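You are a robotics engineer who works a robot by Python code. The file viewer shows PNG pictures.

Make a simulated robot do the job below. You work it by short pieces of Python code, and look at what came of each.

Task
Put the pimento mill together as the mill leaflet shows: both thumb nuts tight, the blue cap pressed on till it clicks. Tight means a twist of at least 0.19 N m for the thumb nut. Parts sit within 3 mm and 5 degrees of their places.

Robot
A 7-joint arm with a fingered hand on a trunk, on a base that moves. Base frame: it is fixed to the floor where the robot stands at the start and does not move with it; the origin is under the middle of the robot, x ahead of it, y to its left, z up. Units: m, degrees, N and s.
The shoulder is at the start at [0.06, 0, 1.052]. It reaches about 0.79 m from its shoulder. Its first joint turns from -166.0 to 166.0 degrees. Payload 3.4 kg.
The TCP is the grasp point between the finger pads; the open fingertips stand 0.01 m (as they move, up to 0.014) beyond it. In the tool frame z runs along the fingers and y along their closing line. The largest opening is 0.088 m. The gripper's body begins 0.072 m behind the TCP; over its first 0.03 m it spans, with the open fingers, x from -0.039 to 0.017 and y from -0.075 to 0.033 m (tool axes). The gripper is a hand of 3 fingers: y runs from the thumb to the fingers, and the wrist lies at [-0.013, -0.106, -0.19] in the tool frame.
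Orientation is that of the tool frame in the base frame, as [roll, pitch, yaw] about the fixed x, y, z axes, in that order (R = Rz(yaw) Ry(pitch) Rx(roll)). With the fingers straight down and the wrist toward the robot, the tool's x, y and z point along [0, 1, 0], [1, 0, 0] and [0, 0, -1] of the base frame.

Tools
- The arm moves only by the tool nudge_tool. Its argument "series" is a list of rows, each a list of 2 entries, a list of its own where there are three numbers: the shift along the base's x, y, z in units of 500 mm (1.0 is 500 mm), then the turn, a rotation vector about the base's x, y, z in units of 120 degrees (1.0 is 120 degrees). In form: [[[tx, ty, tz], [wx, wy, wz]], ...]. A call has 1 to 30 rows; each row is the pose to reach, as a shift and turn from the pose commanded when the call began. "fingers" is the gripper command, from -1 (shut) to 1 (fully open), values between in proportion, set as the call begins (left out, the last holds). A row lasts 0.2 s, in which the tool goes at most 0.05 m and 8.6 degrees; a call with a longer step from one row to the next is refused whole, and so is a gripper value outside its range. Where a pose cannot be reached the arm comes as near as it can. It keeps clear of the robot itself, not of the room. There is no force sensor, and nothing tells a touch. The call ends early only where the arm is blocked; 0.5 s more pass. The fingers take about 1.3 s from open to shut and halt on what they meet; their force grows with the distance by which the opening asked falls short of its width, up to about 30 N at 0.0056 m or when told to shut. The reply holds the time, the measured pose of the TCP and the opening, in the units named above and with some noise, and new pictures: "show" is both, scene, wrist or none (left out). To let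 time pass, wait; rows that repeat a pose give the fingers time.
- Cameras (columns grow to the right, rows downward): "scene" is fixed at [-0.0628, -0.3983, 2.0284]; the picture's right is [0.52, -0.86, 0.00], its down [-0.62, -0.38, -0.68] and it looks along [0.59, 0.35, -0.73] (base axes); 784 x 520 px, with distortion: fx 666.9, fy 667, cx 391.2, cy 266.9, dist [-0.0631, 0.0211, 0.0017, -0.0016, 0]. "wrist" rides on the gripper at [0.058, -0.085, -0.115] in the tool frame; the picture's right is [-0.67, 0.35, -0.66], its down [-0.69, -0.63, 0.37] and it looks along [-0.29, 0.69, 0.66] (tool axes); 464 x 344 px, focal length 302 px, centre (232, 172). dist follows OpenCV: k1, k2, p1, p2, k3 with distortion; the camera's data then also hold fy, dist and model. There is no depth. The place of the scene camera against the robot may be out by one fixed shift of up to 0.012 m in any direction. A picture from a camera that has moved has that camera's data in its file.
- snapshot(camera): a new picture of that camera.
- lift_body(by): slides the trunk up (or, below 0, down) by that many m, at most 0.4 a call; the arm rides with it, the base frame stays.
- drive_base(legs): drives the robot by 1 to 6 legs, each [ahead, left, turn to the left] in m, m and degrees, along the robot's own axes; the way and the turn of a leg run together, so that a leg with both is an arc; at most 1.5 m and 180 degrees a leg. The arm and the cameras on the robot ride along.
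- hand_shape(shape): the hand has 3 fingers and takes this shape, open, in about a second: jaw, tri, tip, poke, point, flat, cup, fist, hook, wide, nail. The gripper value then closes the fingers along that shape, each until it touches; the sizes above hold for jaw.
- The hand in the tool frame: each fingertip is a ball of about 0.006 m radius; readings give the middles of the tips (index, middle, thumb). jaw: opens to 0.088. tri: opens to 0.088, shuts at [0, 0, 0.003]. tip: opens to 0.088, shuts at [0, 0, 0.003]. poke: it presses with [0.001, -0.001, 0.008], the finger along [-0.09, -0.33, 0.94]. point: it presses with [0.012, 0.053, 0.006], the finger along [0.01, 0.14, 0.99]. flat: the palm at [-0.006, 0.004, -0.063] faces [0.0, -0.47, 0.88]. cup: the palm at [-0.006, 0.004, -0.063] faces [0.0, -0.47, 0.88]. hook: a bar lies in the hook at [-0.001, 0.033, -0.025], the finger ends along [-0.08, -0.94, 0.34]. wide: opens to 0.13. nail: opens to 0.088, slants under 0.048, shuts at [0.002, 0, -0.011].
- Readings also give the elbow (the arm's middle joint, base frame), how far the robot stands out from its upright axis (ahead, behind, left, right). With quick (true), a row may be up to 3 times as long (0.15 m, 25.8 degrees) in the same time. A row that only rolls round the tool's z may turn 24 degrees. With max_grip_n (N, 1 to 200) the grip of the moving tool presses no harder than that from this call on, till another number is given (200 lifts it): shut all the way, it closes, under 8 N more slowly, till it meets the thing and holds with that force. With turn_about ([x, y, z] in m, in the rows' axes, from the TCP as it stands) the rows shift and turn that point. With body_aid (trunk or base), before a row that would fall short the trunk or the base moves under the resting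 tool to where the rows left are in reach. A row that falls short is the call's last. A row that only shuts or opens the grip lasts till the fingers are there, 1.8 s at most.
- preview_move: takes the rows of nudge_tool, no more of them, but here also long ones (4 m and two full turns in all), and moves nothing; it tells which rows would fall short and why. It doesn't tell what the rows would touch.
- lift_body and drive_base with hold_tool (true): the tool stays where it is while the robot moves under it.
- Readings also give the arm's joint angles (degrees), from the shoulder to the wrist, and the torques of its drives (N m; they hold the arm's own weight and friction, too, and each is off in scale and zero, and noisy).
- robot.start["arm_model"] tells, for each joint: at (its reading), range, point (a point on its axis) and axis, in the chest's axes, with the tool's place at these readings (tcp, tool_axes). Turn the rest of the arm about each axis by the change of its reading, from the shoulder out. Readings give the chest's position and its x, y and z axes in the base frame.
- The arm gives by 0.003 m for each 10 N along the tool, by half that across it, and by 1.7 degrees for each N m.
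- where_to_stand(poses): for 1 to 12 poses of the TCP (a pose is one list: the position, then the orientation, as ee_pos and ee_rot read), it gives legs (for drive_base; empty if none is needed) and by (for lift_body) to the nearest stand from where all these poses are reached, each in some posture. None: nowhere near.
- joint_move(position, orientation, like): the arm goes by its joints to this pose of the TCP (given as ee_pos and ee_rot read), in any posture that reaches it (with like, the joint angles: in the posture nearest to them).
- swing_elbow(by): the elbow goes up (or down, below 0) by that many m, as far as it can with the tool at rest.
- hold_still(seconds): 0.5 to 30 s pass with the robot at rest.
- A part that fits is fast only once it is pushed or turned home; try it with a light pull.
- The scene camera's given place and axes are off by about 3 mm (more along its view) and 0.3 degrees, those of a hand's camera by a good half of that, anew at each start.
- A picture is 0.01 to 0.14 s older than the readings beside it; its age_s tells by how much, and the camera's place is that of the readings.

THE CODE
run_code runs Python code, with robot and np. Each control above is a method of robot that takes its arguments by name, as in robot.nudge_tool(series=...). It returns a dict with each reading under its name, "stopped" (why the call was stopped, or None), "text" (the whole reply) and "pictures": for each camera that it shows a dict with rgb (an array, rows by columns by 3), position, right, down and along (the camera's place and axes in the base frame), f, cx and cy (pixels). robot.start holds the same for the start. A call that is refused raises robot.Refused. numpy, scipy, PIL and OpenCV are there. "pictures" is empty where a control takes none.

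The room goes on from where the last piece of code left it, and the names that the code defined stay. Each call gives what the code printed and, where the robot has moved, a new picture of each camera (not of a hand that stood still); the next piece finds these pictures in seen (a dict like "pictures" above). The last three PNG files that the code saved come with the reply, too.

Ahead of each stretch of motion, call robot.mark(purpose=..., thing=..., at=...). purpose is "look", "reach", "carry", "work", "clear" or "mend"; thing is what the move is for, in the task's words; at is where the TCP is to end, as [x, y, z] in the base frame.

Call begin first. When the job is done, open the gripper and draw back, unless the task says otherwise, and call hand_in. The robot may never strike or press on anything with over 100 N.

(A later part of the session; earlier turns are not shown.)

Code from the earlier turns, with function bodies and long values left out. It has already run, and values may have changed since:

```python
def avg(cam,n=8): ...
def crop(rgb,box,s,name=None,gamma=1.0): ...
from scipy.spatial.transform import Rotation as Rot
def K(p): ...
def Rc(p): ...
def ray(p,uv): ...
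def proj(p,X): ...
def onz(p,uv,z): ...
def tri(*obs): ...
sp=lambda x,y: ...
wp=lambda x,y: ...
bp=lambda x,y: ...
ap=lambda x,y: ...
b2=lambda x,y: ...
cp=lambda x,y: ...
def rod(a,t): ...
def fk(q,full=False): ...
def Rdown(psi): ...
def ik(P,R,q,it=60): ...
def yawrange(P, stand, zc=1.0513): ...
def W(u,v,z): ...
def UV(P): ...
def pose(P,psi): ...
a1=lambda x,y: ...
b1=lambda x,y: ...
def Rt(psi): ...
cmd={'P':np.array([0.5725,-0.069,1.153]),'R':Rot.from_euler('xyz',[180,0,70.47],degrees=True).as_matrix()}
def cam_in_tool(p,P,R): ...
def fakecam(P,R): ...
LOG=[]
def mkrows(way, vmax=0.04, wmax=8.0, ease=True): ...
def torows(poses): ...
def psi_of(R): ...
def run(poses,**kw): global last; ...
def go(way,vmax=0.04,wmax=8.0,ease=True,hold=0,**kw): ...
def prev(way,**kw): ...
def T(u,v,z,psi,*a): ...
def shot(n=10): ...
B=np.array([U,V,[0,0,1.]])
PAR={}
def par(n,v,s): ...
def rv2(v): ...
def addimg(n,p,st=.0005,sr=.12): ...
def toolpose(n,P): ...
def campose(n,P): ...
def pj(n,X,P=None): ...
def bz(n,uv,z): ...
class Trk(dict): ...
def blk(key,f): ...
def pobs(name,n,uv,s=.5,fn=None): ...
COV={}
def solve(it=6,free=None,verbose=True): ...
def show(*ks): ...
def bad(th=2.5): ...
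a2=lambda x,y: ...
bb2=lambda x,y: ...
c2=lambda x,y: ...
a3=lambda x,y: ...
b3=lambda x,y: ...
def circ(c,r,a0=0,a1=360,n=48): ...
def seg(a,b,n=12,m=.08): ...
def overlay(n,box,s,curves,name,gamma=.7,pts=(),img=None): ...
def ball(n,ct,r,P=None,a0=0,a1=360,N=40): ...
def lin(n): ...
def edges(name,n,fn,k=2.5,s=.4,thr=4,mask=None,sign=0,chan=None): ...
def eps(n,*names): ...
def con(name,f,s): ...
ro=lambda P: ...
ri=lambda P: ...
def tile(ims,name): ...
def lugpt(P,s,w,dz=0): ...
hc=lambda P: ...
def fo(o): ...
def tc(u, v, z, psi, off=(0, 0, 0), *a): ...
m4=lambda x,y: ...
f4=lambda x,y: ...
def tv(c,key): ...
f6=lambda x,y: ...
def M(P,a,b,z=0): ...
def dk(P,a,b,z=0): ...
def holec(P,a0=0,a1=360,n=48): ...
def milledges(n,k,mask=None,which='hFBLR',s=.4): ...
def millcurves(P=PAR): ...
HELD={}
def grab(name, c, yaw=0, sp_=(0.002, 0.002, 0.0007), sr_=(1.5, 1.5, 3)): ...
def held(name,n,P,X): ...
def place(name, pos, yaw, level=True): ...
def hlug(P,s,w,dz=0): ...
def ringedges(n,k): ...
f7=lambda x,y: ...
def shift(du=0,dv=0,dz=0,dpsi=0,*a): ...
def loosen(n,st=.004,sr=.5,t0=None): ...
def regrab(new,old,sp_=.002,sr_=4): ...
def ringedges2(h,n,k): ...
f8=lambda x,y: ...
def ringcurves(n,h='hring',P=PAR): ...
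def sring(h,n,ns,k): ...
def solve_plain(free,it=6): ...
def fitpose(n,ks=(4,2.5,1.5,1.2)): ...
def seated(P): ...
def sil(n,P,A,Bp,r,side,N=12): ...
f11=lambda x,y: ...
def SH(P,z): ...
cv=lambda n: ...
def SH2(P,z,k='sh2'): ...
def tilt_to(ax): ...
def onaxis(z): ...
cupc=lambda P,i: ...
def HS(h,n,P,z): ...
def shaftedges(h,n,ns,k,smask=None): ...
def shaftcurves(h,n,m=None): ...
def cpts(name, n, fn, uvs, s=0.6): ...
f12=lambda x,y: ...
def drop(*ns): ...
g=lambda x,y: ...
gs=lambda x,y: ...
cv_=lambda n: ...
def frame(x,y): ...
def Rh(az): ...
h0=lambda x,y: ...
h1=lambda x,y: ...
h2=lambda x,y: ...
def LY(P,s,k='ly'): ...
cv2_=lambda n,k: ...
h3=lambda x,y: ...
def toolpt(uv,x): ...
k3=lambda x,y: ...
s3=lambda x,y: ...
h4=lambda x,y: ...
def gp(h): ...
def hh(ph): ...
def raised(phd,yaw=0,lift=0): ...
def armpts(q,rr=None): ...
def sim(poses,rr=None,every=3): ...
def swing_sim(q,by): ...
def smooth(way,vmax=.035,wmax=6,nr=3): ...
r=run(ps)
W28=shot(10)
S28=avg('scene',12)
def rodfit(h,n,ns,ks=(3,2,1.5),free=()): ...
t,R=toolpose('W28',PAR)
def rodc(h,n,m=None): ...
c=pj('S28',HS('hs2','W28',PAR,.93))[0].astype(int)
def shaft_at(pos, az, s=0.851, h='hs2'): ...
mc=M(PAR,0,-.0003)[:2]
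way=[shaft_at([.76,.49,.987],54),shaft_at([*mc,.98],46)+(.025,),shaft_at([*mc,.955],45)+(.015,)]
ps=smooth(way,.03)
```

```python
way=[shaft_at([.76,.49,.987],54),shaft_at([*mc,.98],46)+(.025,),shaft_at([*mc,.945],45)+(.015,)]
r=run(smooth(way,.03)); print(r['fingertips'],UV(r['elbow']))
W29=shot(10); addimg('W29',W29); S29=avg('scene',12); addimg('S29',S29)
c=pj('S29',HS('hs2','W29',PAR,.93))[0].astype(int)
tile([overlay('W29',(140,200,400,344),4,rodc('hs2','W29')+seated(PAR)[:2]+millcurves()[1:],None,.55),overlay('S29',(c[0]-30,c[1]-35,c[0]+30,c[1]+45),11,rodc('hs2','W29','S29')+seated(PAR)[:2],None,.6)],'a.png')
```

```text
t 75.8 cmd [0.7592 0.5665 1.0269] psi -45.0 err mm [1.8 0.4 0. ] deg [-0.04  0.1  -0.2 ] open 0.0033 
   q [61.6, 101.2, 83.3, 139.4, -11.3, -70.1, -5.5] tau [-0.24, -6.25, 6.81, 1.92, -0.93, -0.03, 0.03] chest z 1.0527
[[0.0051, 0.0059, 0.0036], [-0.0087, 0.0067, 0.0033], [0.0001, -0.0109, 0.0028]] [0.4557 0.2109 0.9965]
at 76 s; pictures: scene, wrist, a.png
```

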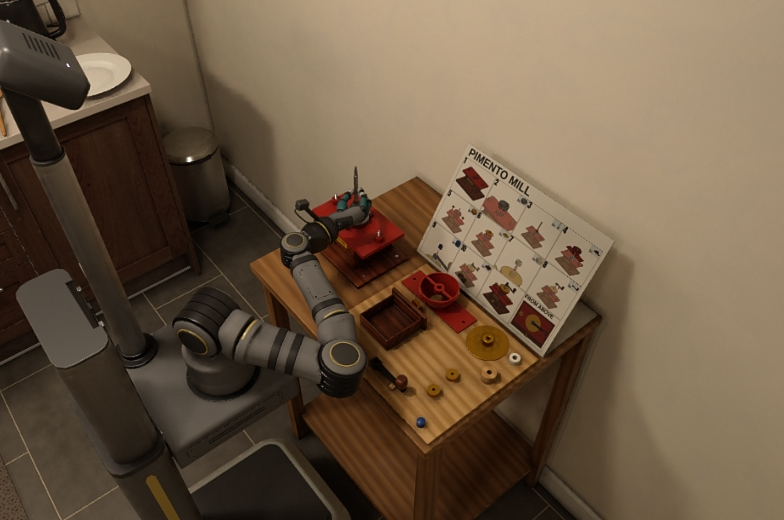

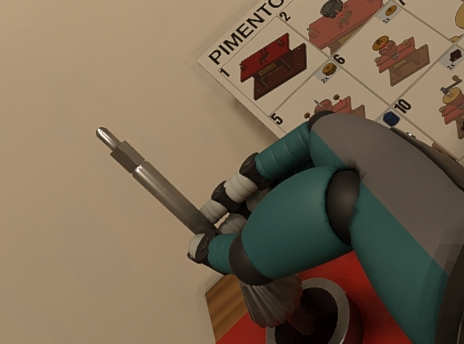

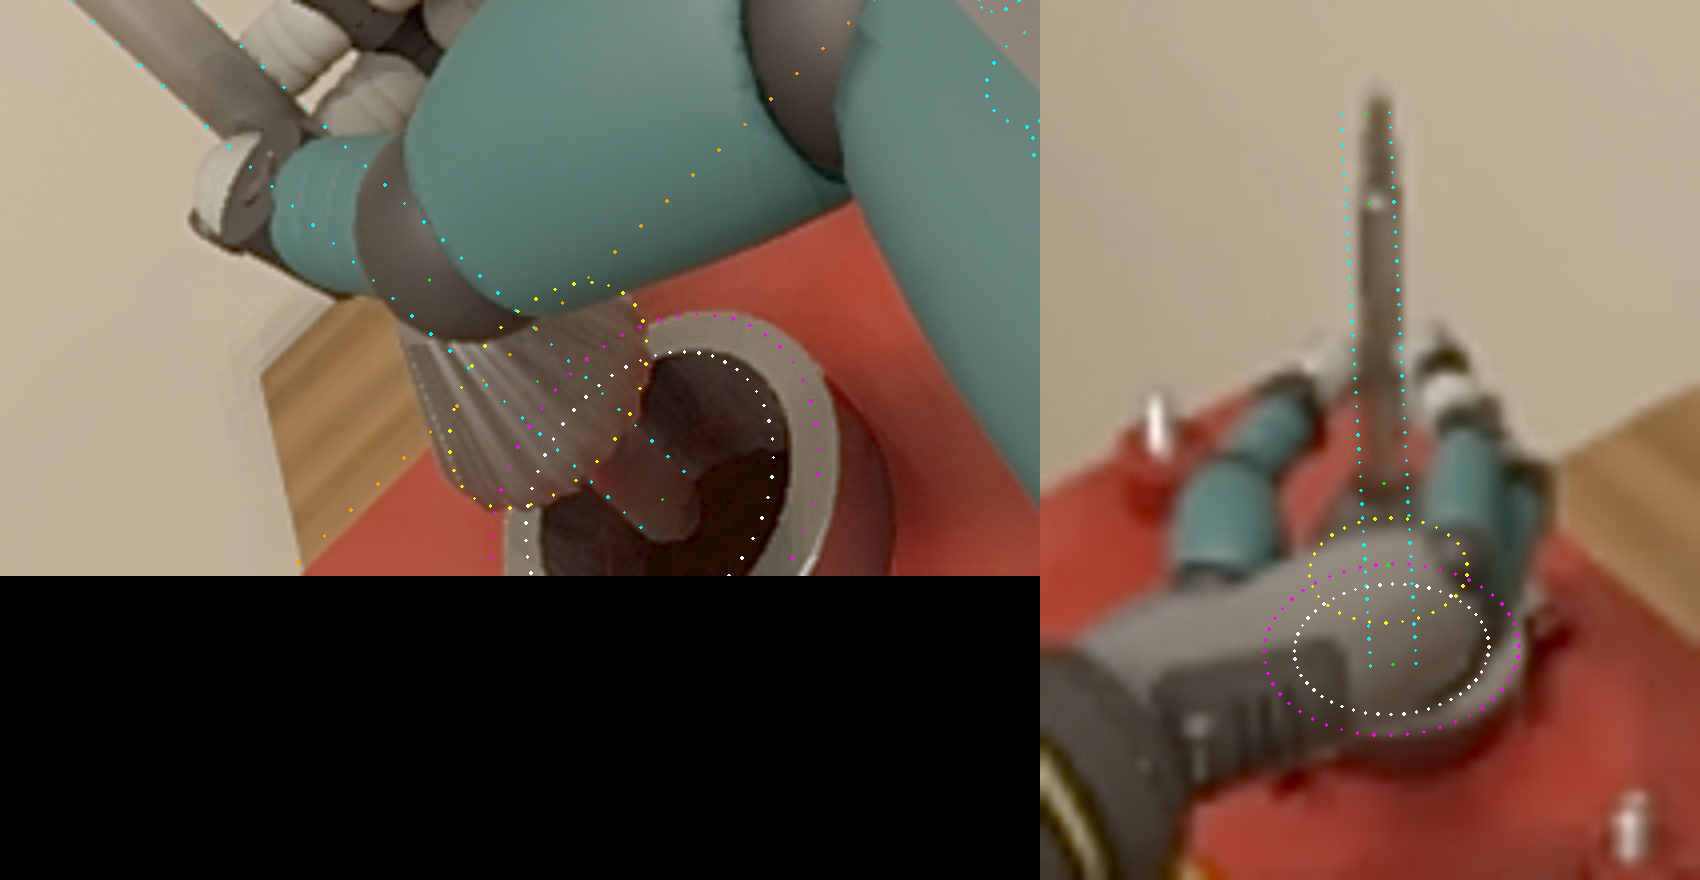

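```python
drop('W28','S28')
loosen('W29',.001,.25)
par('rseat',[0,0,.0137],[.0005,.0005,.0005])
rs=lambda P:M(P,*P['rseat'])
q29=lambda x,y:(140+x/4,200+y/4)
cpts('rso','W29',lambda P:circ(rs(P),P['ringr'][0],n=200),[q29(*q) for q in[(660,322),(720,311),(790,335),(828,385),(838,450),(828,525),(506,550)]])
cpts('rsi','W29',lambda P:circ(rs(P),P['ringr'][1],n=200),[q29(*q) for q in[(690,351),(745,365),(780,410),(789,460),(778,525),(540,545)]])
solve(4,free=['t_W29','r_W29']); show('t_W29','r_W29')
par('hs2_t',PAR['hs2_t'],[.002,.0007,.0015]); par('hs2_r',PAR['hs2_r'],np.radians([.01,2,1]))
for k in(2.5,1.5):
    edges('rso','W29',lambda P:circ(rs(P),P['ringr'][0],n=60),k=k,mask=lambda x,y:x>305 or (y>330 and x<275))
    edges('rsi','W29',lambda P:circ(rs(P),P['ringr'][1],n=60),k=k,mask=lambda x,y:x>305 or (y>332 and x<280))
    milledges('W29',k*2,lambda x,y:x<250 and y>315,'B')
    # ring as seated in W10
    edges('rso','W10',lambda P:circ(rs(P),P['ringr'][0],n=48),k=k,mask=lambda x,y:y<200 and x>185)
    edges('rsi','W10',lambda P:circ(rs(P),P['ringr'][1],n=48),k=k,mask=lambda x,y:y<262 and x<235)
    fitpose('W10',(1.5,))
    solve(2,free=['t_W29','r_W29'])
rodfit('hs2','W29','S29',(2,1.5),free=['t_W29','r_W29'])
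solve(3); bad(); show('t_W29','r_W29','mt','mr','mill','zdeck','rseat','hs2_t','st','sr')
print([HS('hs2','W29',PAR,s) for s in(.851,.88,.932,1.0)])
def seated(P):
    c=rs(P); return [circ(c,P['ringr'][0]),circ(c,P['ringr'][1])]
tile([overlay('W29',(140,200,400,344),4,rodc('hs2','W29')+seated(PAR)[:2]+millcurves()[1:],None,.55,pts=eps('W29')),overlay('S29',(c[0]-30,c[1]-35,c[0]+30,c[1]+45),11,rodc('hs2','W29','S29')+seated(PAR)[:2],None,.6,pts=eps('S29'))],'a.png')
```

```text
rms 0.79 13
t_W29 [1.44 1.73 0.63] +- [0.6  0.35 0.57]
r_W29 [ 2.32 -0.85 -0.05] +- [3.97 4.14 4.36]
t_W10 [-0.13 -0.02  0.39] +- [0.06 0.08 0.11]
r_W10 [-0.37 -1.94 -2.83] +- [2.46 1.98 0.88]
rms 0.55 53
t_W10 [-0.12 -0.01  0.39] +- [0.06 0.08 0.11]
r_W10 [-0.03 -1.69 -2.68] +- [2.45 1.99 0.89]
rms 0.52 53
rms 0.72 124
rms 0.61 122
hs2_t [34.74 -0.31  3.73] +- [0.65 0.3  0.44]
[-0.     -1.3159  2.611 ] [0.01   0.5709 0.3946]
rms 0.53 2036
  bad ('sLtop', 'W7') [-3.4 -2.2]
  bad ('lyc', 'W19') [-1.7 -3.3]
t_W29 [1.7  1.27 0.04] +- [0.58 0.54 0.63]
r_W29 [ 3.84 -2.82 -1.74] +- [3.08 3.35 4.14]
mt [-1.65  1.43 -1.38] +- [0.37 0.36 0.4 ]
mr [-0.5   1.66 -3.87] +- [1.33 1.26 1.22]
mill [759.76 569.98  -0.38] +- [0.39 0.41 1.89]
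zdeck [935.81] +- [0.49]
rseat [ 0.07 -0.09 13.92] +- [0.15 0.27 0.3 ]
hs2_t [34.88 -0.45  3.7 ] +- [0.73 0.37 0.58]
st [ 0.27 -5.3  -5.76] +- [3.32 2.57 3.79]
sr [-6.9   3.28  4.13] +- [2.41 2.27 1.65]
[array([0.7585, 0.5711, 0.9459]), array([0.7595, 0.5711, 0.9748]), array([0.7614, 0.5712, 1.0268]), array([0.7639, 0.5713, 1.0948])]
at 76 s; pictures: a.png
```

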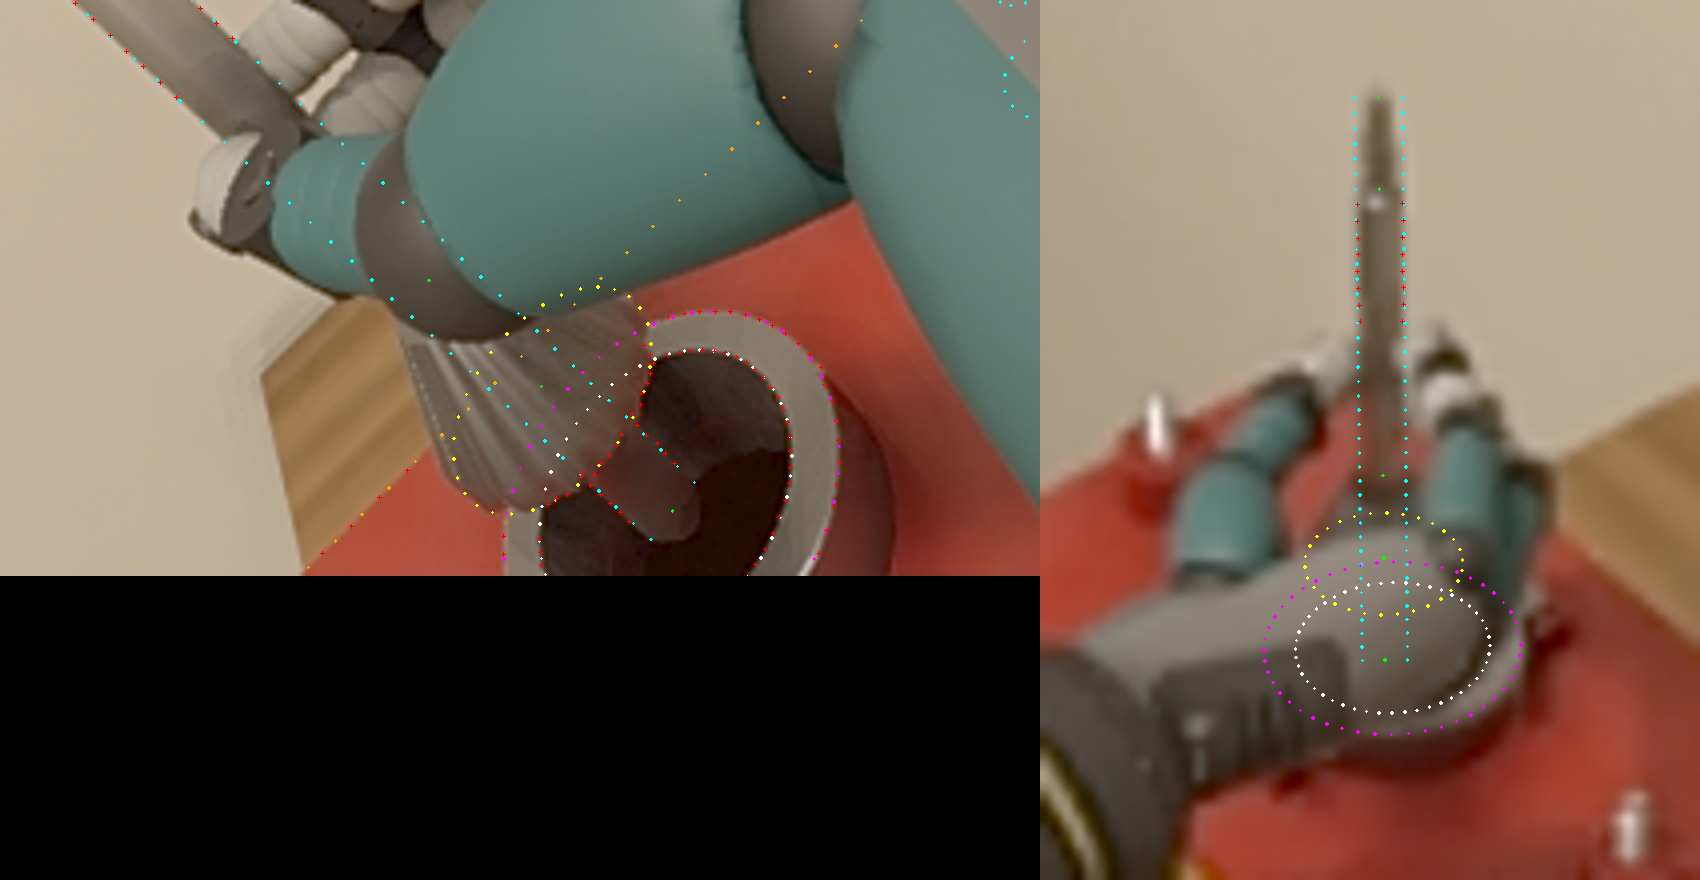

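```python
def about(pt,rotdeg,d=(0,0,0),*a):
    # turn about a table point by a rotation vector (table axes, degrees), then shift
    Rr=rv2(np.radians(np.array(rotdeg,float))); P=np.array(pt)+Rr@(B@cmd['P']-np.array(pt))+np.array(d)
    return (B.T@P,B.T@Rr@B@cmd['R'])+a
pin=HS('hs2','W29',PAR,.851)
r=go([about(pin,[0,-1.2,0],[.001,-.001,-.012],.008),about(pin,[0,-1.2,0],[.001,-.001,-.039],.008)],ease=False); print(r['fingertips'],UV(r['elbow']))
W30=shot(8); addimg('W30',W30,.001,.25); PAR['t_W30'][:]=PAR['t_W29']; PAR['r_W30'][:]=PAR['r_W29']; S30=avg('scene',8); addimg('S30',S30)
tile([overlay('W30',(80,110,400,344),3.5,rodc('hs2','W30')+seated(PAR)[:2]+millcurves()[1:],None,.55),overlay('S30',(c[0]-30,c[1]-25,c[0]+30,c[1]+55),11,rodc('hs2','W30','S30')+seated(PAR)[:2],None,.6)],'a.png')
```

```text
t 77.2 cmd [0.7585 0.5655 0.9879] psi -45.0 err mm [ 1.1 -0.3  0.7] deg [ 0.07  0.21 -0.09] open 0.0033 
   q [61.8, 101.0, 74.1, 137.2, -21.5, -69.7, 1.9] tau [-0.12, -6.17, 6.33, 2.22, -0.99, -0.18, 0.05] chest z 1.0547
[[0.0051, 0.0059, 0.0036], [-0.0087, 0.0067, 0.0033], [0.0001, -0.0109, 0.0028]] [0.4509 0.2119 0.9958]
at 77 s; pictures: scene, wrist, a.png
```

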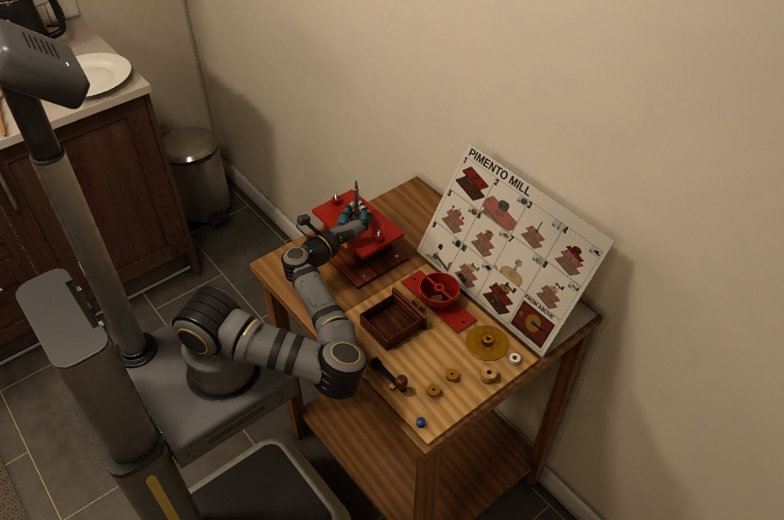

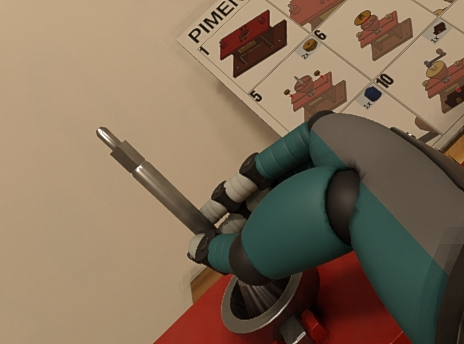

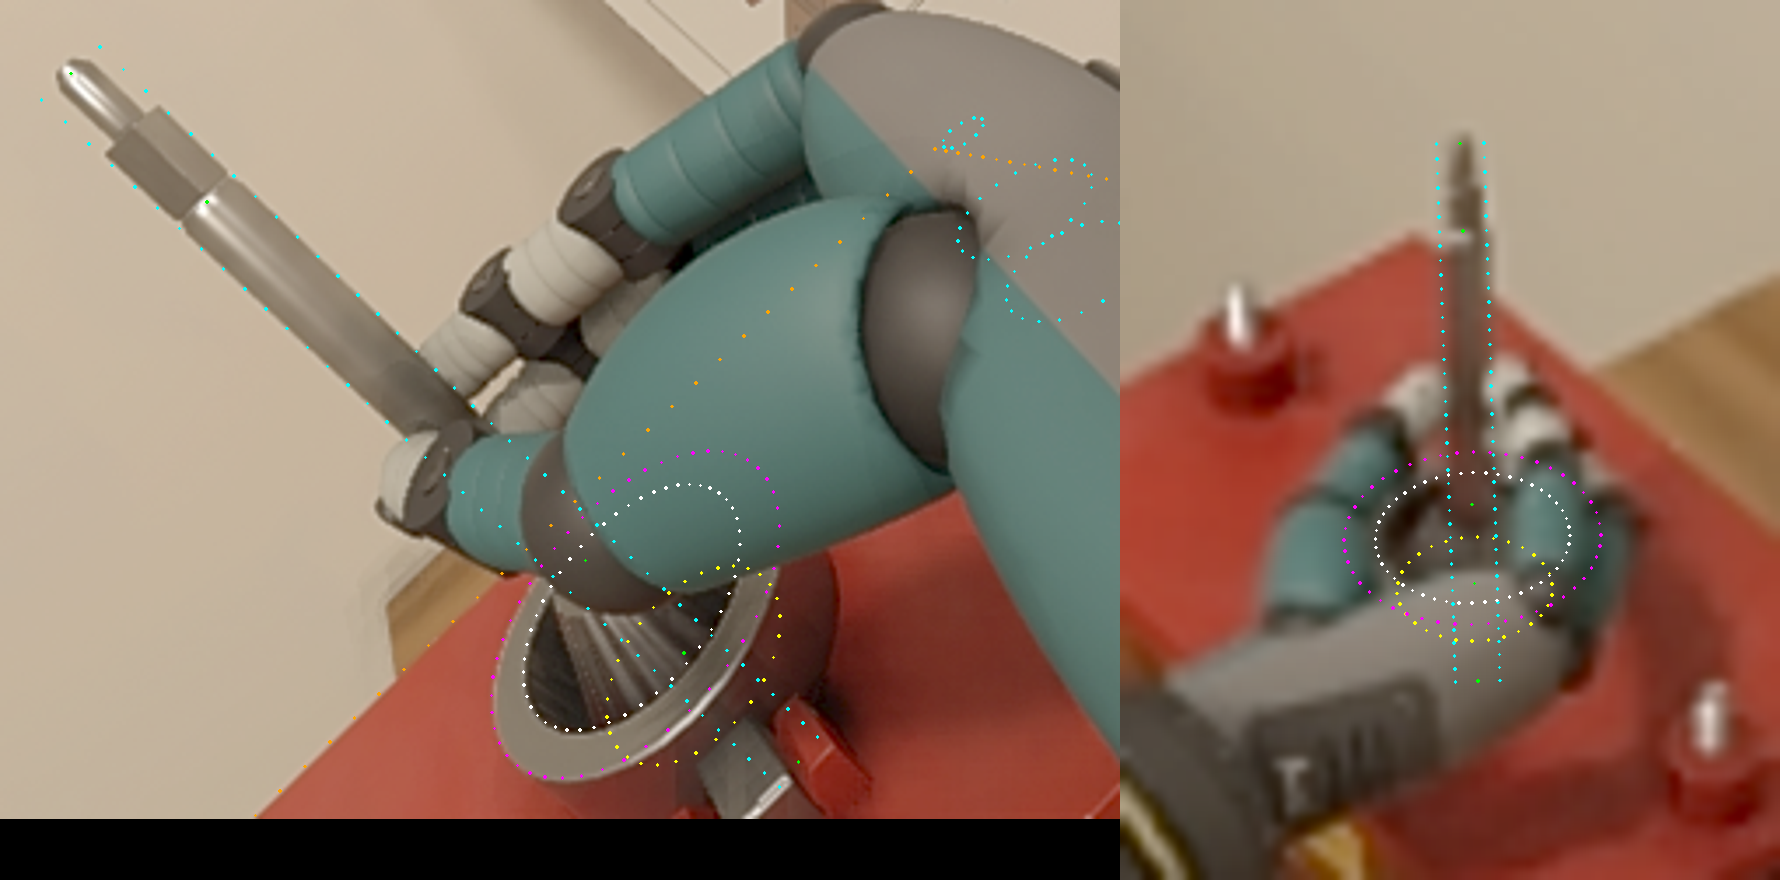

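```python
r=go([shift(0,0,-.008,0,.003)],ease=False); print(r['fingertips'])
W31=shot(8); addimg('W31',W31,.001,.25); PAR['t_W31'][:]=PAR['t_W29']; PAR['r_W31'][:]=PAR['r_W29']
tile([overlay(n,(80,110,330,344),3.6,rodc('hs2',n)[:2]+seated(PAR)[:2],None,.55) for n in('W30','W31')],'a.png')
```

```text
t 78.1 cmd [0.7585 0.5655 0.9799] psi -45.0 err mm [-1.   0.2  2.1] deg [ 0.07  0.21 -0.09] open 0.0033 
   q [61.8, 101.4, 72.6, 136.9, -23.2, -69.7, 2.6] tau [0.31, -6.07, 5.27, 2.14, -0.6, -0.03, 0.04] chest z 1.0548
[[0.0051, 0.0059, 0.0036], [-0.0087, 0.0067, 0.0033], [0.0001, -0.0109, 0.0028]]
at 78 s; pictures: scene, wrist, a.png
```

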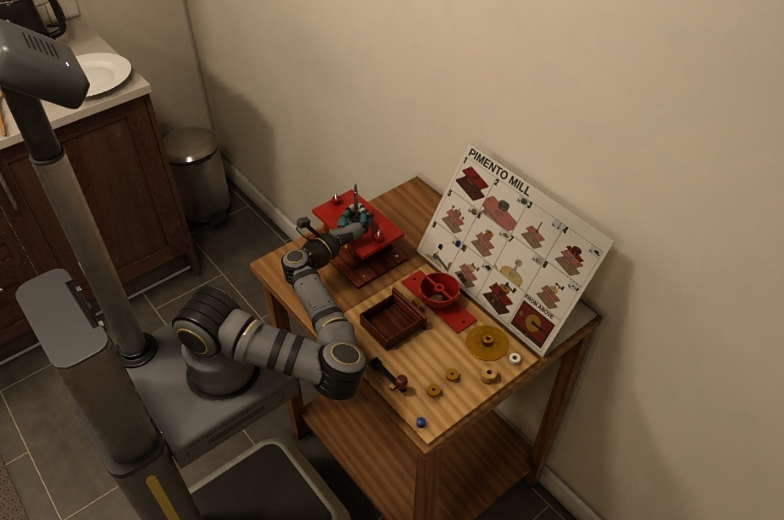

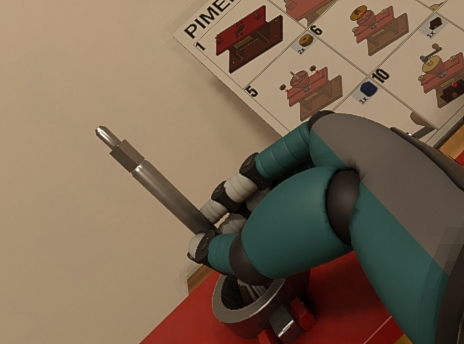

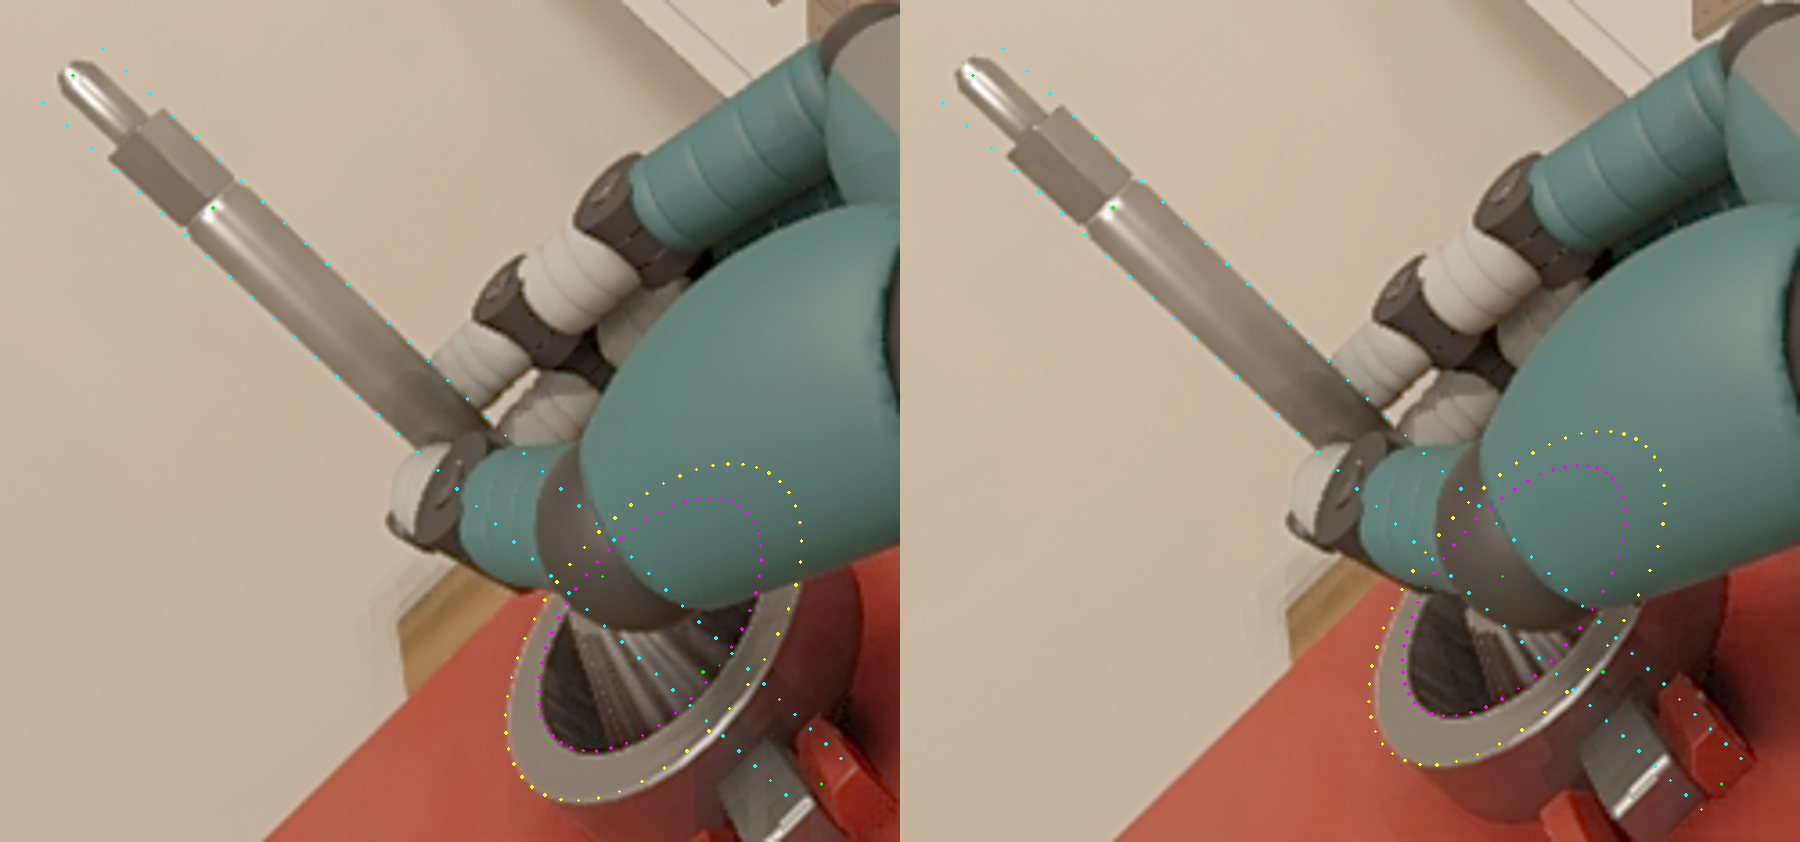

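```python
robot.mark(purpose='clear',thing='shaft with the grinding cone',at=W(.755,.55,1.09).tolist())
r=go([shift(0,0,.0008)],fingers=fo(.036),hold=1,max_grip_n=200); print(r['fingertips'])
W32=shot(8); addimg('W32',W32,.001,.25); PAR['t_W32'][:]=PAR['t_W29']; PAR['r_W32'][:]=PAR['r_W29']; S32=avg('scene',10); addimg('S32',S32)
par('ms',[0,0,.048,0,0],[.0007,.0007,.003,.08,.08])
def MS(P,s,k='ms'): a,b,dz,ta,tb=P[k]; L=s-.855; return M(P,a+ta*L,b+tb*L,0)*[1,1,0]+[0,0,s+dz]
msc=lambda n,k='ms':[np.vstack([sil(n,PAR,MS(PAR,.9,k),MS(PAR,1.004,k),PAR['shd'][0],sd,30) for sd in(1,-1)]),[MS(PAR,s,k) for s in(.903,.979,1.004)]]
tile([overlay('W32',(80,110,330,344),3.6,msc('W32')+seated(PAR),None,.55),overlay('S32',(c[0]-30,c[1]-25,c[0]+30,c[1]+55),11,msc('S32'),None,.6)],'a.png')
```

```text
t 79.8 cmd [0.7585 0.5655 0.9807] psi -45.0 err mm [-1.   0.1  1. ] deg [ 0.1   0.31 -0.09] open 0.033 
   q [61.8, 101.4, 72.7, 136.9, -23.1, -69.7, 2.6] tau [0.13, -6.24, 5.77, 2.09, -0.67, -0.09, -0.01] chest z 1.0547
[[0.0056, 0.0238, 0.0042], [-0.0092, 0.0246, 0.0045], [0.0002, -0.0252, 0.0024]]
at 80 s; pictures: scene, wrist, a.png
```

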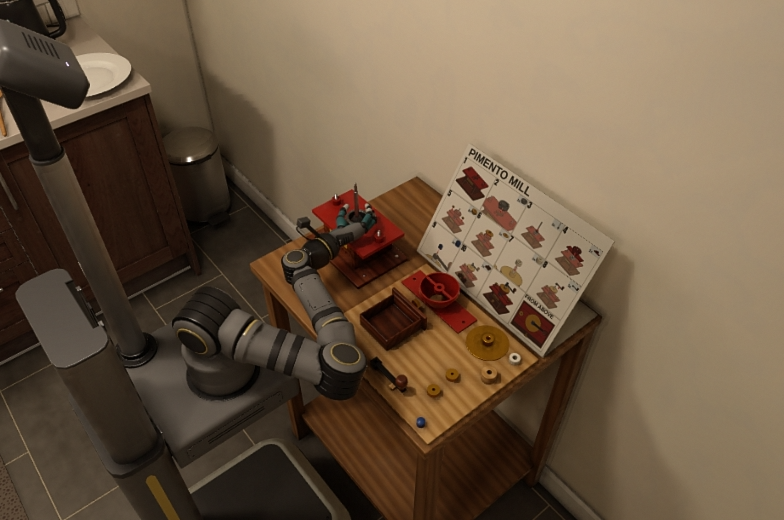

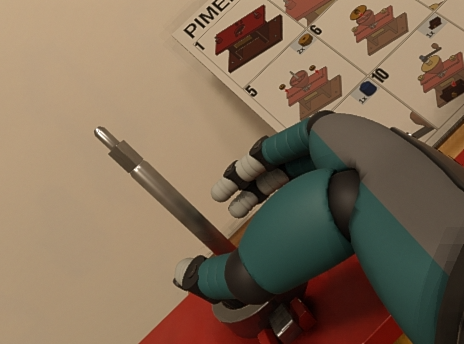

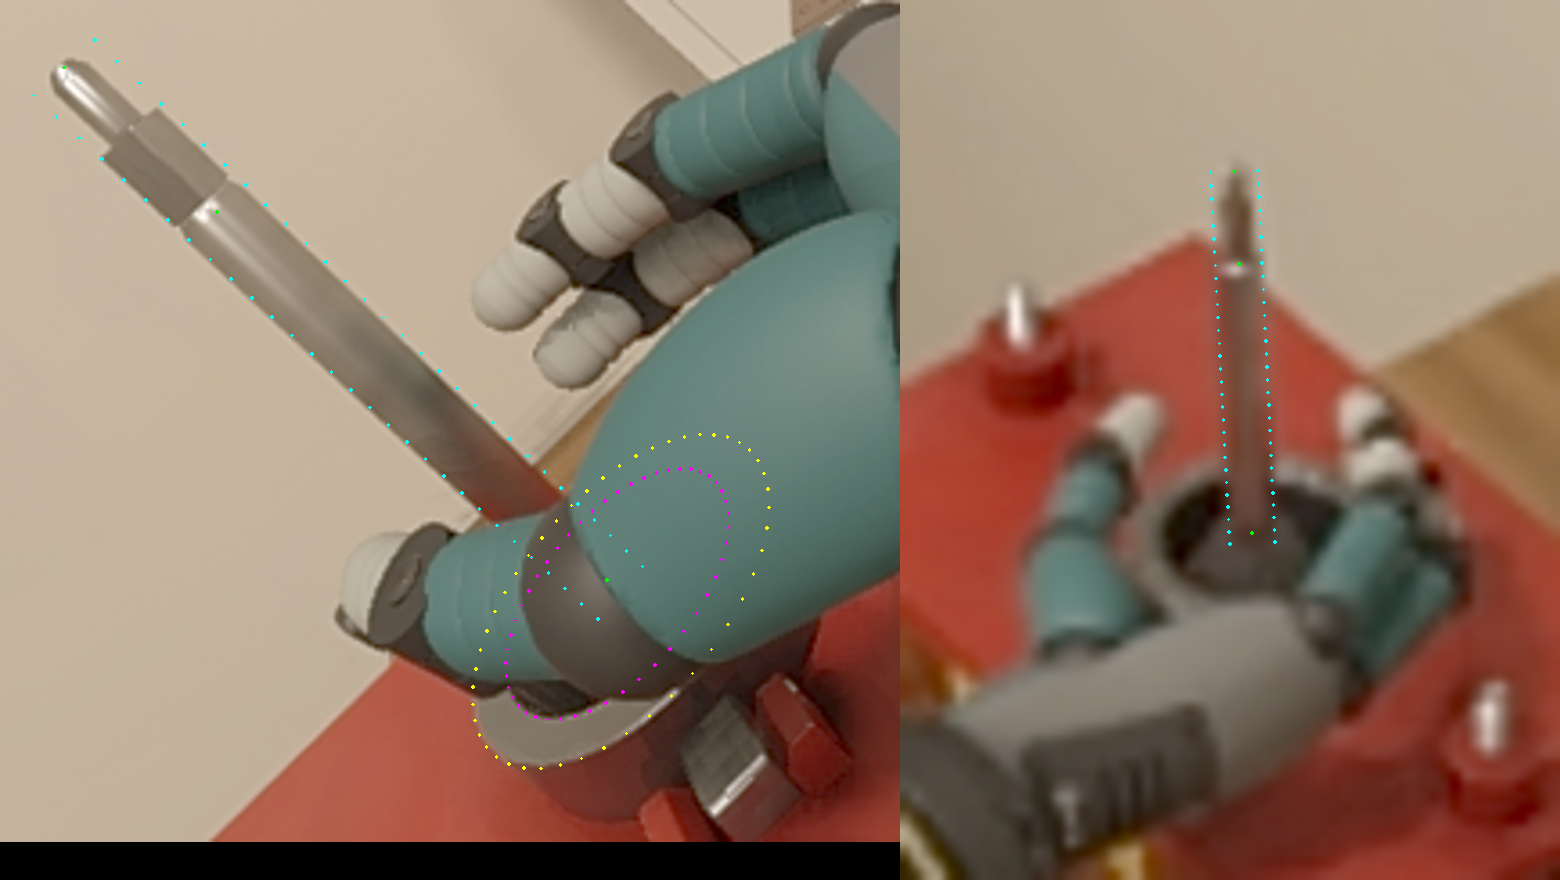

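```python
drop('W30','W31')
for k in(2,1.5):
    for sd in(1,-1):
        edges('ms%d'%sd,'W32',lambda P,sd=sd:sil('W32',P,MS(P,.925),MS(P,.976),P['shd'][0],sd),k=k,thr=2)
        edges('ms%d'%sd,'S32',lambda P,sd=sd:sil('S32',P,MS(P,.925),MS(P,.976),P['shd'][0]+.0003,sd,10),k=1,thr=2,s=.25)
    edges('rso','W32',lambda P:circ(rs(P),P['ringr'][0],n=60),k=k,mask=lambda x,y:y>305 and x<250)
    milledges('W32',k*1.5,lambda x,y:x<185 and y>298,'B')
    solve(2,free=['ms','t_W32','r_W32'])
show('ms','t_W32'); print(MS(PAR,1.004))
def slerp(Ra,Rb,f): return Rot.from_rotvec(f*Rot.from_matrix(Rb@Ra.T).as_rotvec()).as_matrix()@Ra
R1=cmd['R']; R2=Rt(0)
way=[(cmd['P']+[0,0,.07],R1,.03),(W(.752,.55,1.085),slerp(R1,R2,.15)),(W(.765,.44,1.06),slerp(R1,R2,.6)),(W(.785,.315,.975),R2)]
ps=smooth(way,.04,7.5,2); print(len(ps)); sim(ps); print(robot.preview_move(series=torows(ps))['text'])
tv((.785,.315,.975,0),dict(hub=(.794,.31,.894),hL=(.794,.395,.854),hR=(.794,.225,.854)))
```

```text
rms 0.7 60
rms 0.72 61
ms [ 0.28  0.29 47.97  3.68  3.06] +- [0.59 0.34 3.   6.84 4.82]
t_W32 [0.03 0.98 1.13] +- [0.67 0.31 0.46]
[0.7606 0.5707 1.052 ]
18
2 [ 62.  98.  84. 140. -11. -70.  -3.] True elbow [0.455 0.208 1.016] wrist [0.55  0.505 1.02 ]
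5 [ 73.  83. 101. 141.  24. -56. -22.] True elbow [0.41  0.182 1.095] wrist [0.553 0.459 1.108]
8 [ 88.  63. 105. 133.  57. -32. -52.] True elbow [0.345 0.192 1.182] wrist [0.579 0.398 1.154]
11 [  90.   53.  102.  121.  100.  -29. -106.] True elbow [0.335 0.215 1.219] wrist [0.612 0.356 1.187]
14 [  83.   57.   95.  110.  105.  -42. -136.] True elbow [0.362 0.207 1.199] wrist [0.653 0.319 1.18 ]
17 [  78.   58.   88.  104.  103.  -48. -149.] True elbow [0.382 0.209 1.193] wrist [0.679 0.302 1.165]
every row is in reach
fingertips at the last pose, as now bent (base frame): [[0.87, 0.031, 0.971], [0.865, 0.017, 0.971], [0.822, 0.043, 0.972]]
(0.785, 0.315, 0.975, 0) {'hub': (156, 251), 'hL': (39, 189), 'hR': (206, 319)}
at 80 s; pictures: scene, wrist
```

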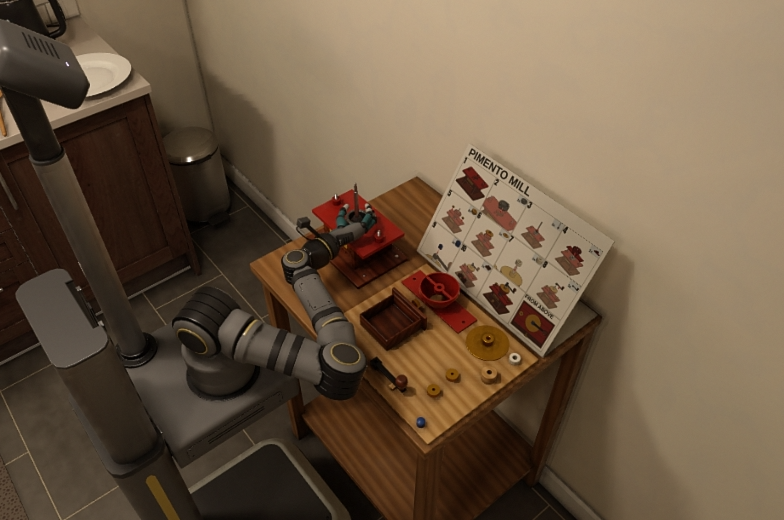

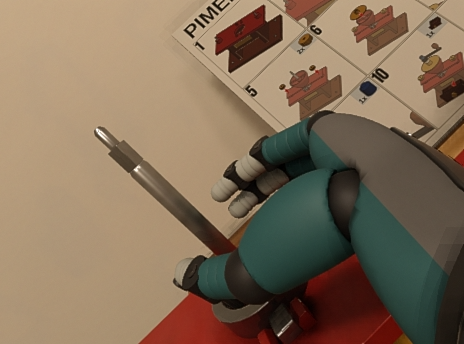

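```python
rr=LOG[-1]['r']; Cc=np.array(rr['chest axes']).T; cp_=np.array(rr['chest position'])
def ikw(P,R,q): return ik(Cc.T@(P-cp_),Cc.T@R,q,200)
way=[(cmd['P']+[0,0,.075],R1,.03),(W(.765,.50,1.10),Rh(55))]
qa=sim(smooth(way,.04,7.5,2),every=20)
qb,ok=ikw(W(.78,.315,1.0),Rt(0),np.array([15,20,0,100,0,25,-15.])); print(qb.round(),ok)
for f in np.linspace(0,1,9):
    q=qa+f*(qb-qa); p,R=fk(q); print(round(f,2),(B@(Cc@p+cp_)).round(3),(B@Cc@R[:,2]).round(2),armpts(q)[3].round(2))
```

```text
6 [ 82.  90.  97. 139.  11. -39.  -7.] True elbow [0.372 0.165 1.059] wrist [0.569 0.405 1.087]
[ 26.  14.  10. 103.  17.  29. -29.] True
0.0 [0.765 0.5   1.1  ] [0.57 0.82 0.  ] [0.37 0.16 1.06]
0.12 [0.765 0.548 1.011] [ 0.4   0.88 -0.25] [0.4  0.18 1.1 ]
0.25 [0.755 0.562 0.929] [ 0.23  0.85 -0.47] [0.43 0.2  1.13]
0.38 [0.744 0.544 0.866] [ 0.08  0.75 -0.66] [0.44 0.23 1.17]
0.5 [0.741 0.503 0.83 ] [-0.03  0.6  -0.8 ] [0.45 0.26 1.2 ]
0.62 [0.747 0.45  0.826] [-0.08  0.43 -0.9 ] [0.45 0.29 1.23]
0.75 [0.761 0.396 0.857] [-0.09  0.26 -0.96] [0.44 0.32 1.26]
0.88 [0.775 0.349 0.917] [-0.06  0.12 -0.99] [0.42 0.36 1.28]
1.0 [0.78  0.315 1.   ] [ 0. -0. -1.] [0.39 0.38 1.3 ]
at 80 s; pictures: none, as the robot has not moved
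```

```python
for nm,way in dict(
 A=[(cmd['P']+[0,0,.075],R1,.03),(W(.765,.50,1.085),Rh(60)),(W(.78,.38,1.06),slerp(Rh(80),R2,.1)),(W(.785,.32,1.02),slerp(Rh(85),R2,.5)),(W(.785,.315,.975),R2)],
 B=[(cmd['P']+[0,0,.075],R1,.03),(W(.765,.50,1.085),Rh(66)),(W(.78,.40,1.06),Rh(90)),(W(.785,.315,.975),R2)],
 C=[(cmd['P']+[0,0,.075],R1,.03),(W(.765,.50,1.085),Rh(62)),(W(.78,.33,1.04),Rh(85)),(W(.785,.315,.975),R2)]).items():
    ps=smooth(way,.045,8,2); print(nm,len(ps)); q=sim(ps,every=4)
q=swing_sim(q,.12); print(q.round(),armpts(q)[3])
```

```text
A 20
3 [ 68.  95.  88. 141.  -4. -62.  -4.] True elbow [0.433 0.191 1.03 ] wrist [0.555 0.479 1.044]
7 [ 91.  80.  88. 113.   9.  20.  -7.] True elbow [0.331 0.161 1.101] wrist [0.633 0.238 1.075]
11 [85. 62. 80. 95. -2. 39. -8.] True elbow [0.355 0.189 1.172] wrist [0.664 0.182 1.129]
15 [ 79.  43.  72.  97. -15.  35.  -6.] True elbow [0.371 0.241 1.237] wrist [0.675 0.234 1.166]
19 [ 65.  28.  58. 104. -29.  26.   4.] True elbow [0.388 0.307 1.277] wrist [0.679 0.302 1.165]
B 22
3 [ 67.  95.  88. 141.  -5. -63.  -4.] True elbow [0.437 0.194 1.029] wrist [0.554 0.483 1.042]
7 [ 88.  88.  90. 117.   7.  14.  -5.] True elbow [0.345 0.159 1.064] wrist [0.634 0.278 1.059]
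11 [83. 74. 85. 96. -2. 40. -4.] True elbow [0.365 0.172 1.123] wrist [0.675 0.199 1.095]
15 [ 81.  55.  79.  97. -14.  38.  -3.] True elbow [0.369 0.21  1.201] wrist [0.677 0.224 1.153]
19 [ 73.  35.  67. 102. -28.  30.   3.] True elbow [0.38  0.276 1.262] wrist [0.679 0.283 1.169]
21 [ 67.  29.  61. 104. -33.  27.   7.] True elbow [0.386 0.299 1.274] wrist [0.679 0.302 1.165]
C 22
3 [ 68.  95.  89. 141.  -4. -61.  -4.] True elbow [0.431 0.19  1.031] wrist [0.556 0.476 1.045]
7 [ 93.  90.  88. 115.   6.  16.  -6.] True elbow [0.324 0.156 1.056] wrist [0.624 0.243 1.046]
11 [87. 79. 84. 92. -3. 44. -6.] True elbow [0.351 0.164 1.102] wrist [0.662 0.151 1.073]
15 [ 84.  58.  79.  95. -15.  39.  -5.] True elbow [0.361 0.198 1.186] wrist [0.67  0.194 1.139]
19 [ 73.  35.  67. 102. -29.  30.   3.] True elbow [0.379 0.273 1.26 ] wrist [0.677 0.278 1.166]
21 [ 67.  30.  61. 104. -34.  27.   8.] True elbow [0.386 0.298 1.273] wrist [0.679 0.302 1.165]
[ 27.  17.  11. 104.  17.  25. -31.] [0.4037 0.3748 1.2936]
at 80 s; pictures: none, as the robot has not moved
```

```python
way=[(cmd['P']+[0,0,.118],R1,.03),(W(.765,.50,1.10),Rh(60)),(W(.78,.38,1.065),slerp(Rh(80),R2,.1)),(W(.785,.32,1.02),slerp(Rh(85),R2,.5)),(W(.785,.315,.965),R2)]
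ps=smooth(way,.045,7.8,2); print([UV(p[0]).round(3).tolist() for p in ps[:8]]); print(robot.preview_move(series=torows(ps))['text'].split('\n')[0])
robot.mark(purpose='reach',thing='hopper',at=W(.794,.31,.89).tolist())
r=run(ps); print(UV(r['elbow']))
W33=shot(10); addimg('W33',W33); S33=avg('scene',10); addimg('S33',S33)
crop(W33['rgb'],(0,120,290,344),5,'a.png',.55)
overlay('S33',(c[0]-30,c[1]-25,c[0]+30,c[1]+55),11,msc('S33')+seated(PAR),'b.png',.6)
```

```text
[[0.758, 0.565, 0.988], [0.758, 0.565, 1.01], [0.758, 0.565, 1.038], [0.758, 0.565, 1.067], [0.759, 0.56, 1.091], [0.761, 0.536, 1.099], [0.765, 0.502, 1.098], [0.769, 0.465, 1.09]]
every row is in reach
t 84.7 cmd [0.785 0.315 0.965] psi 0.0 err mm [ 0.8  0.8 -0.4] deg [-0.  -0.3 -0.2] open 0.0335 
   q [59.1, 25.6, 50.0, 104.2, -21.3, 23.4, -1.5] tau [-0.07, -8.13, 2.05, -4.21, 0.0, -0.54, 0.1] chest z 1.0537
[0.3953 0.3179 1.278 ]
at 85 s; pictures: scene, wrist, a.png, b.png
```

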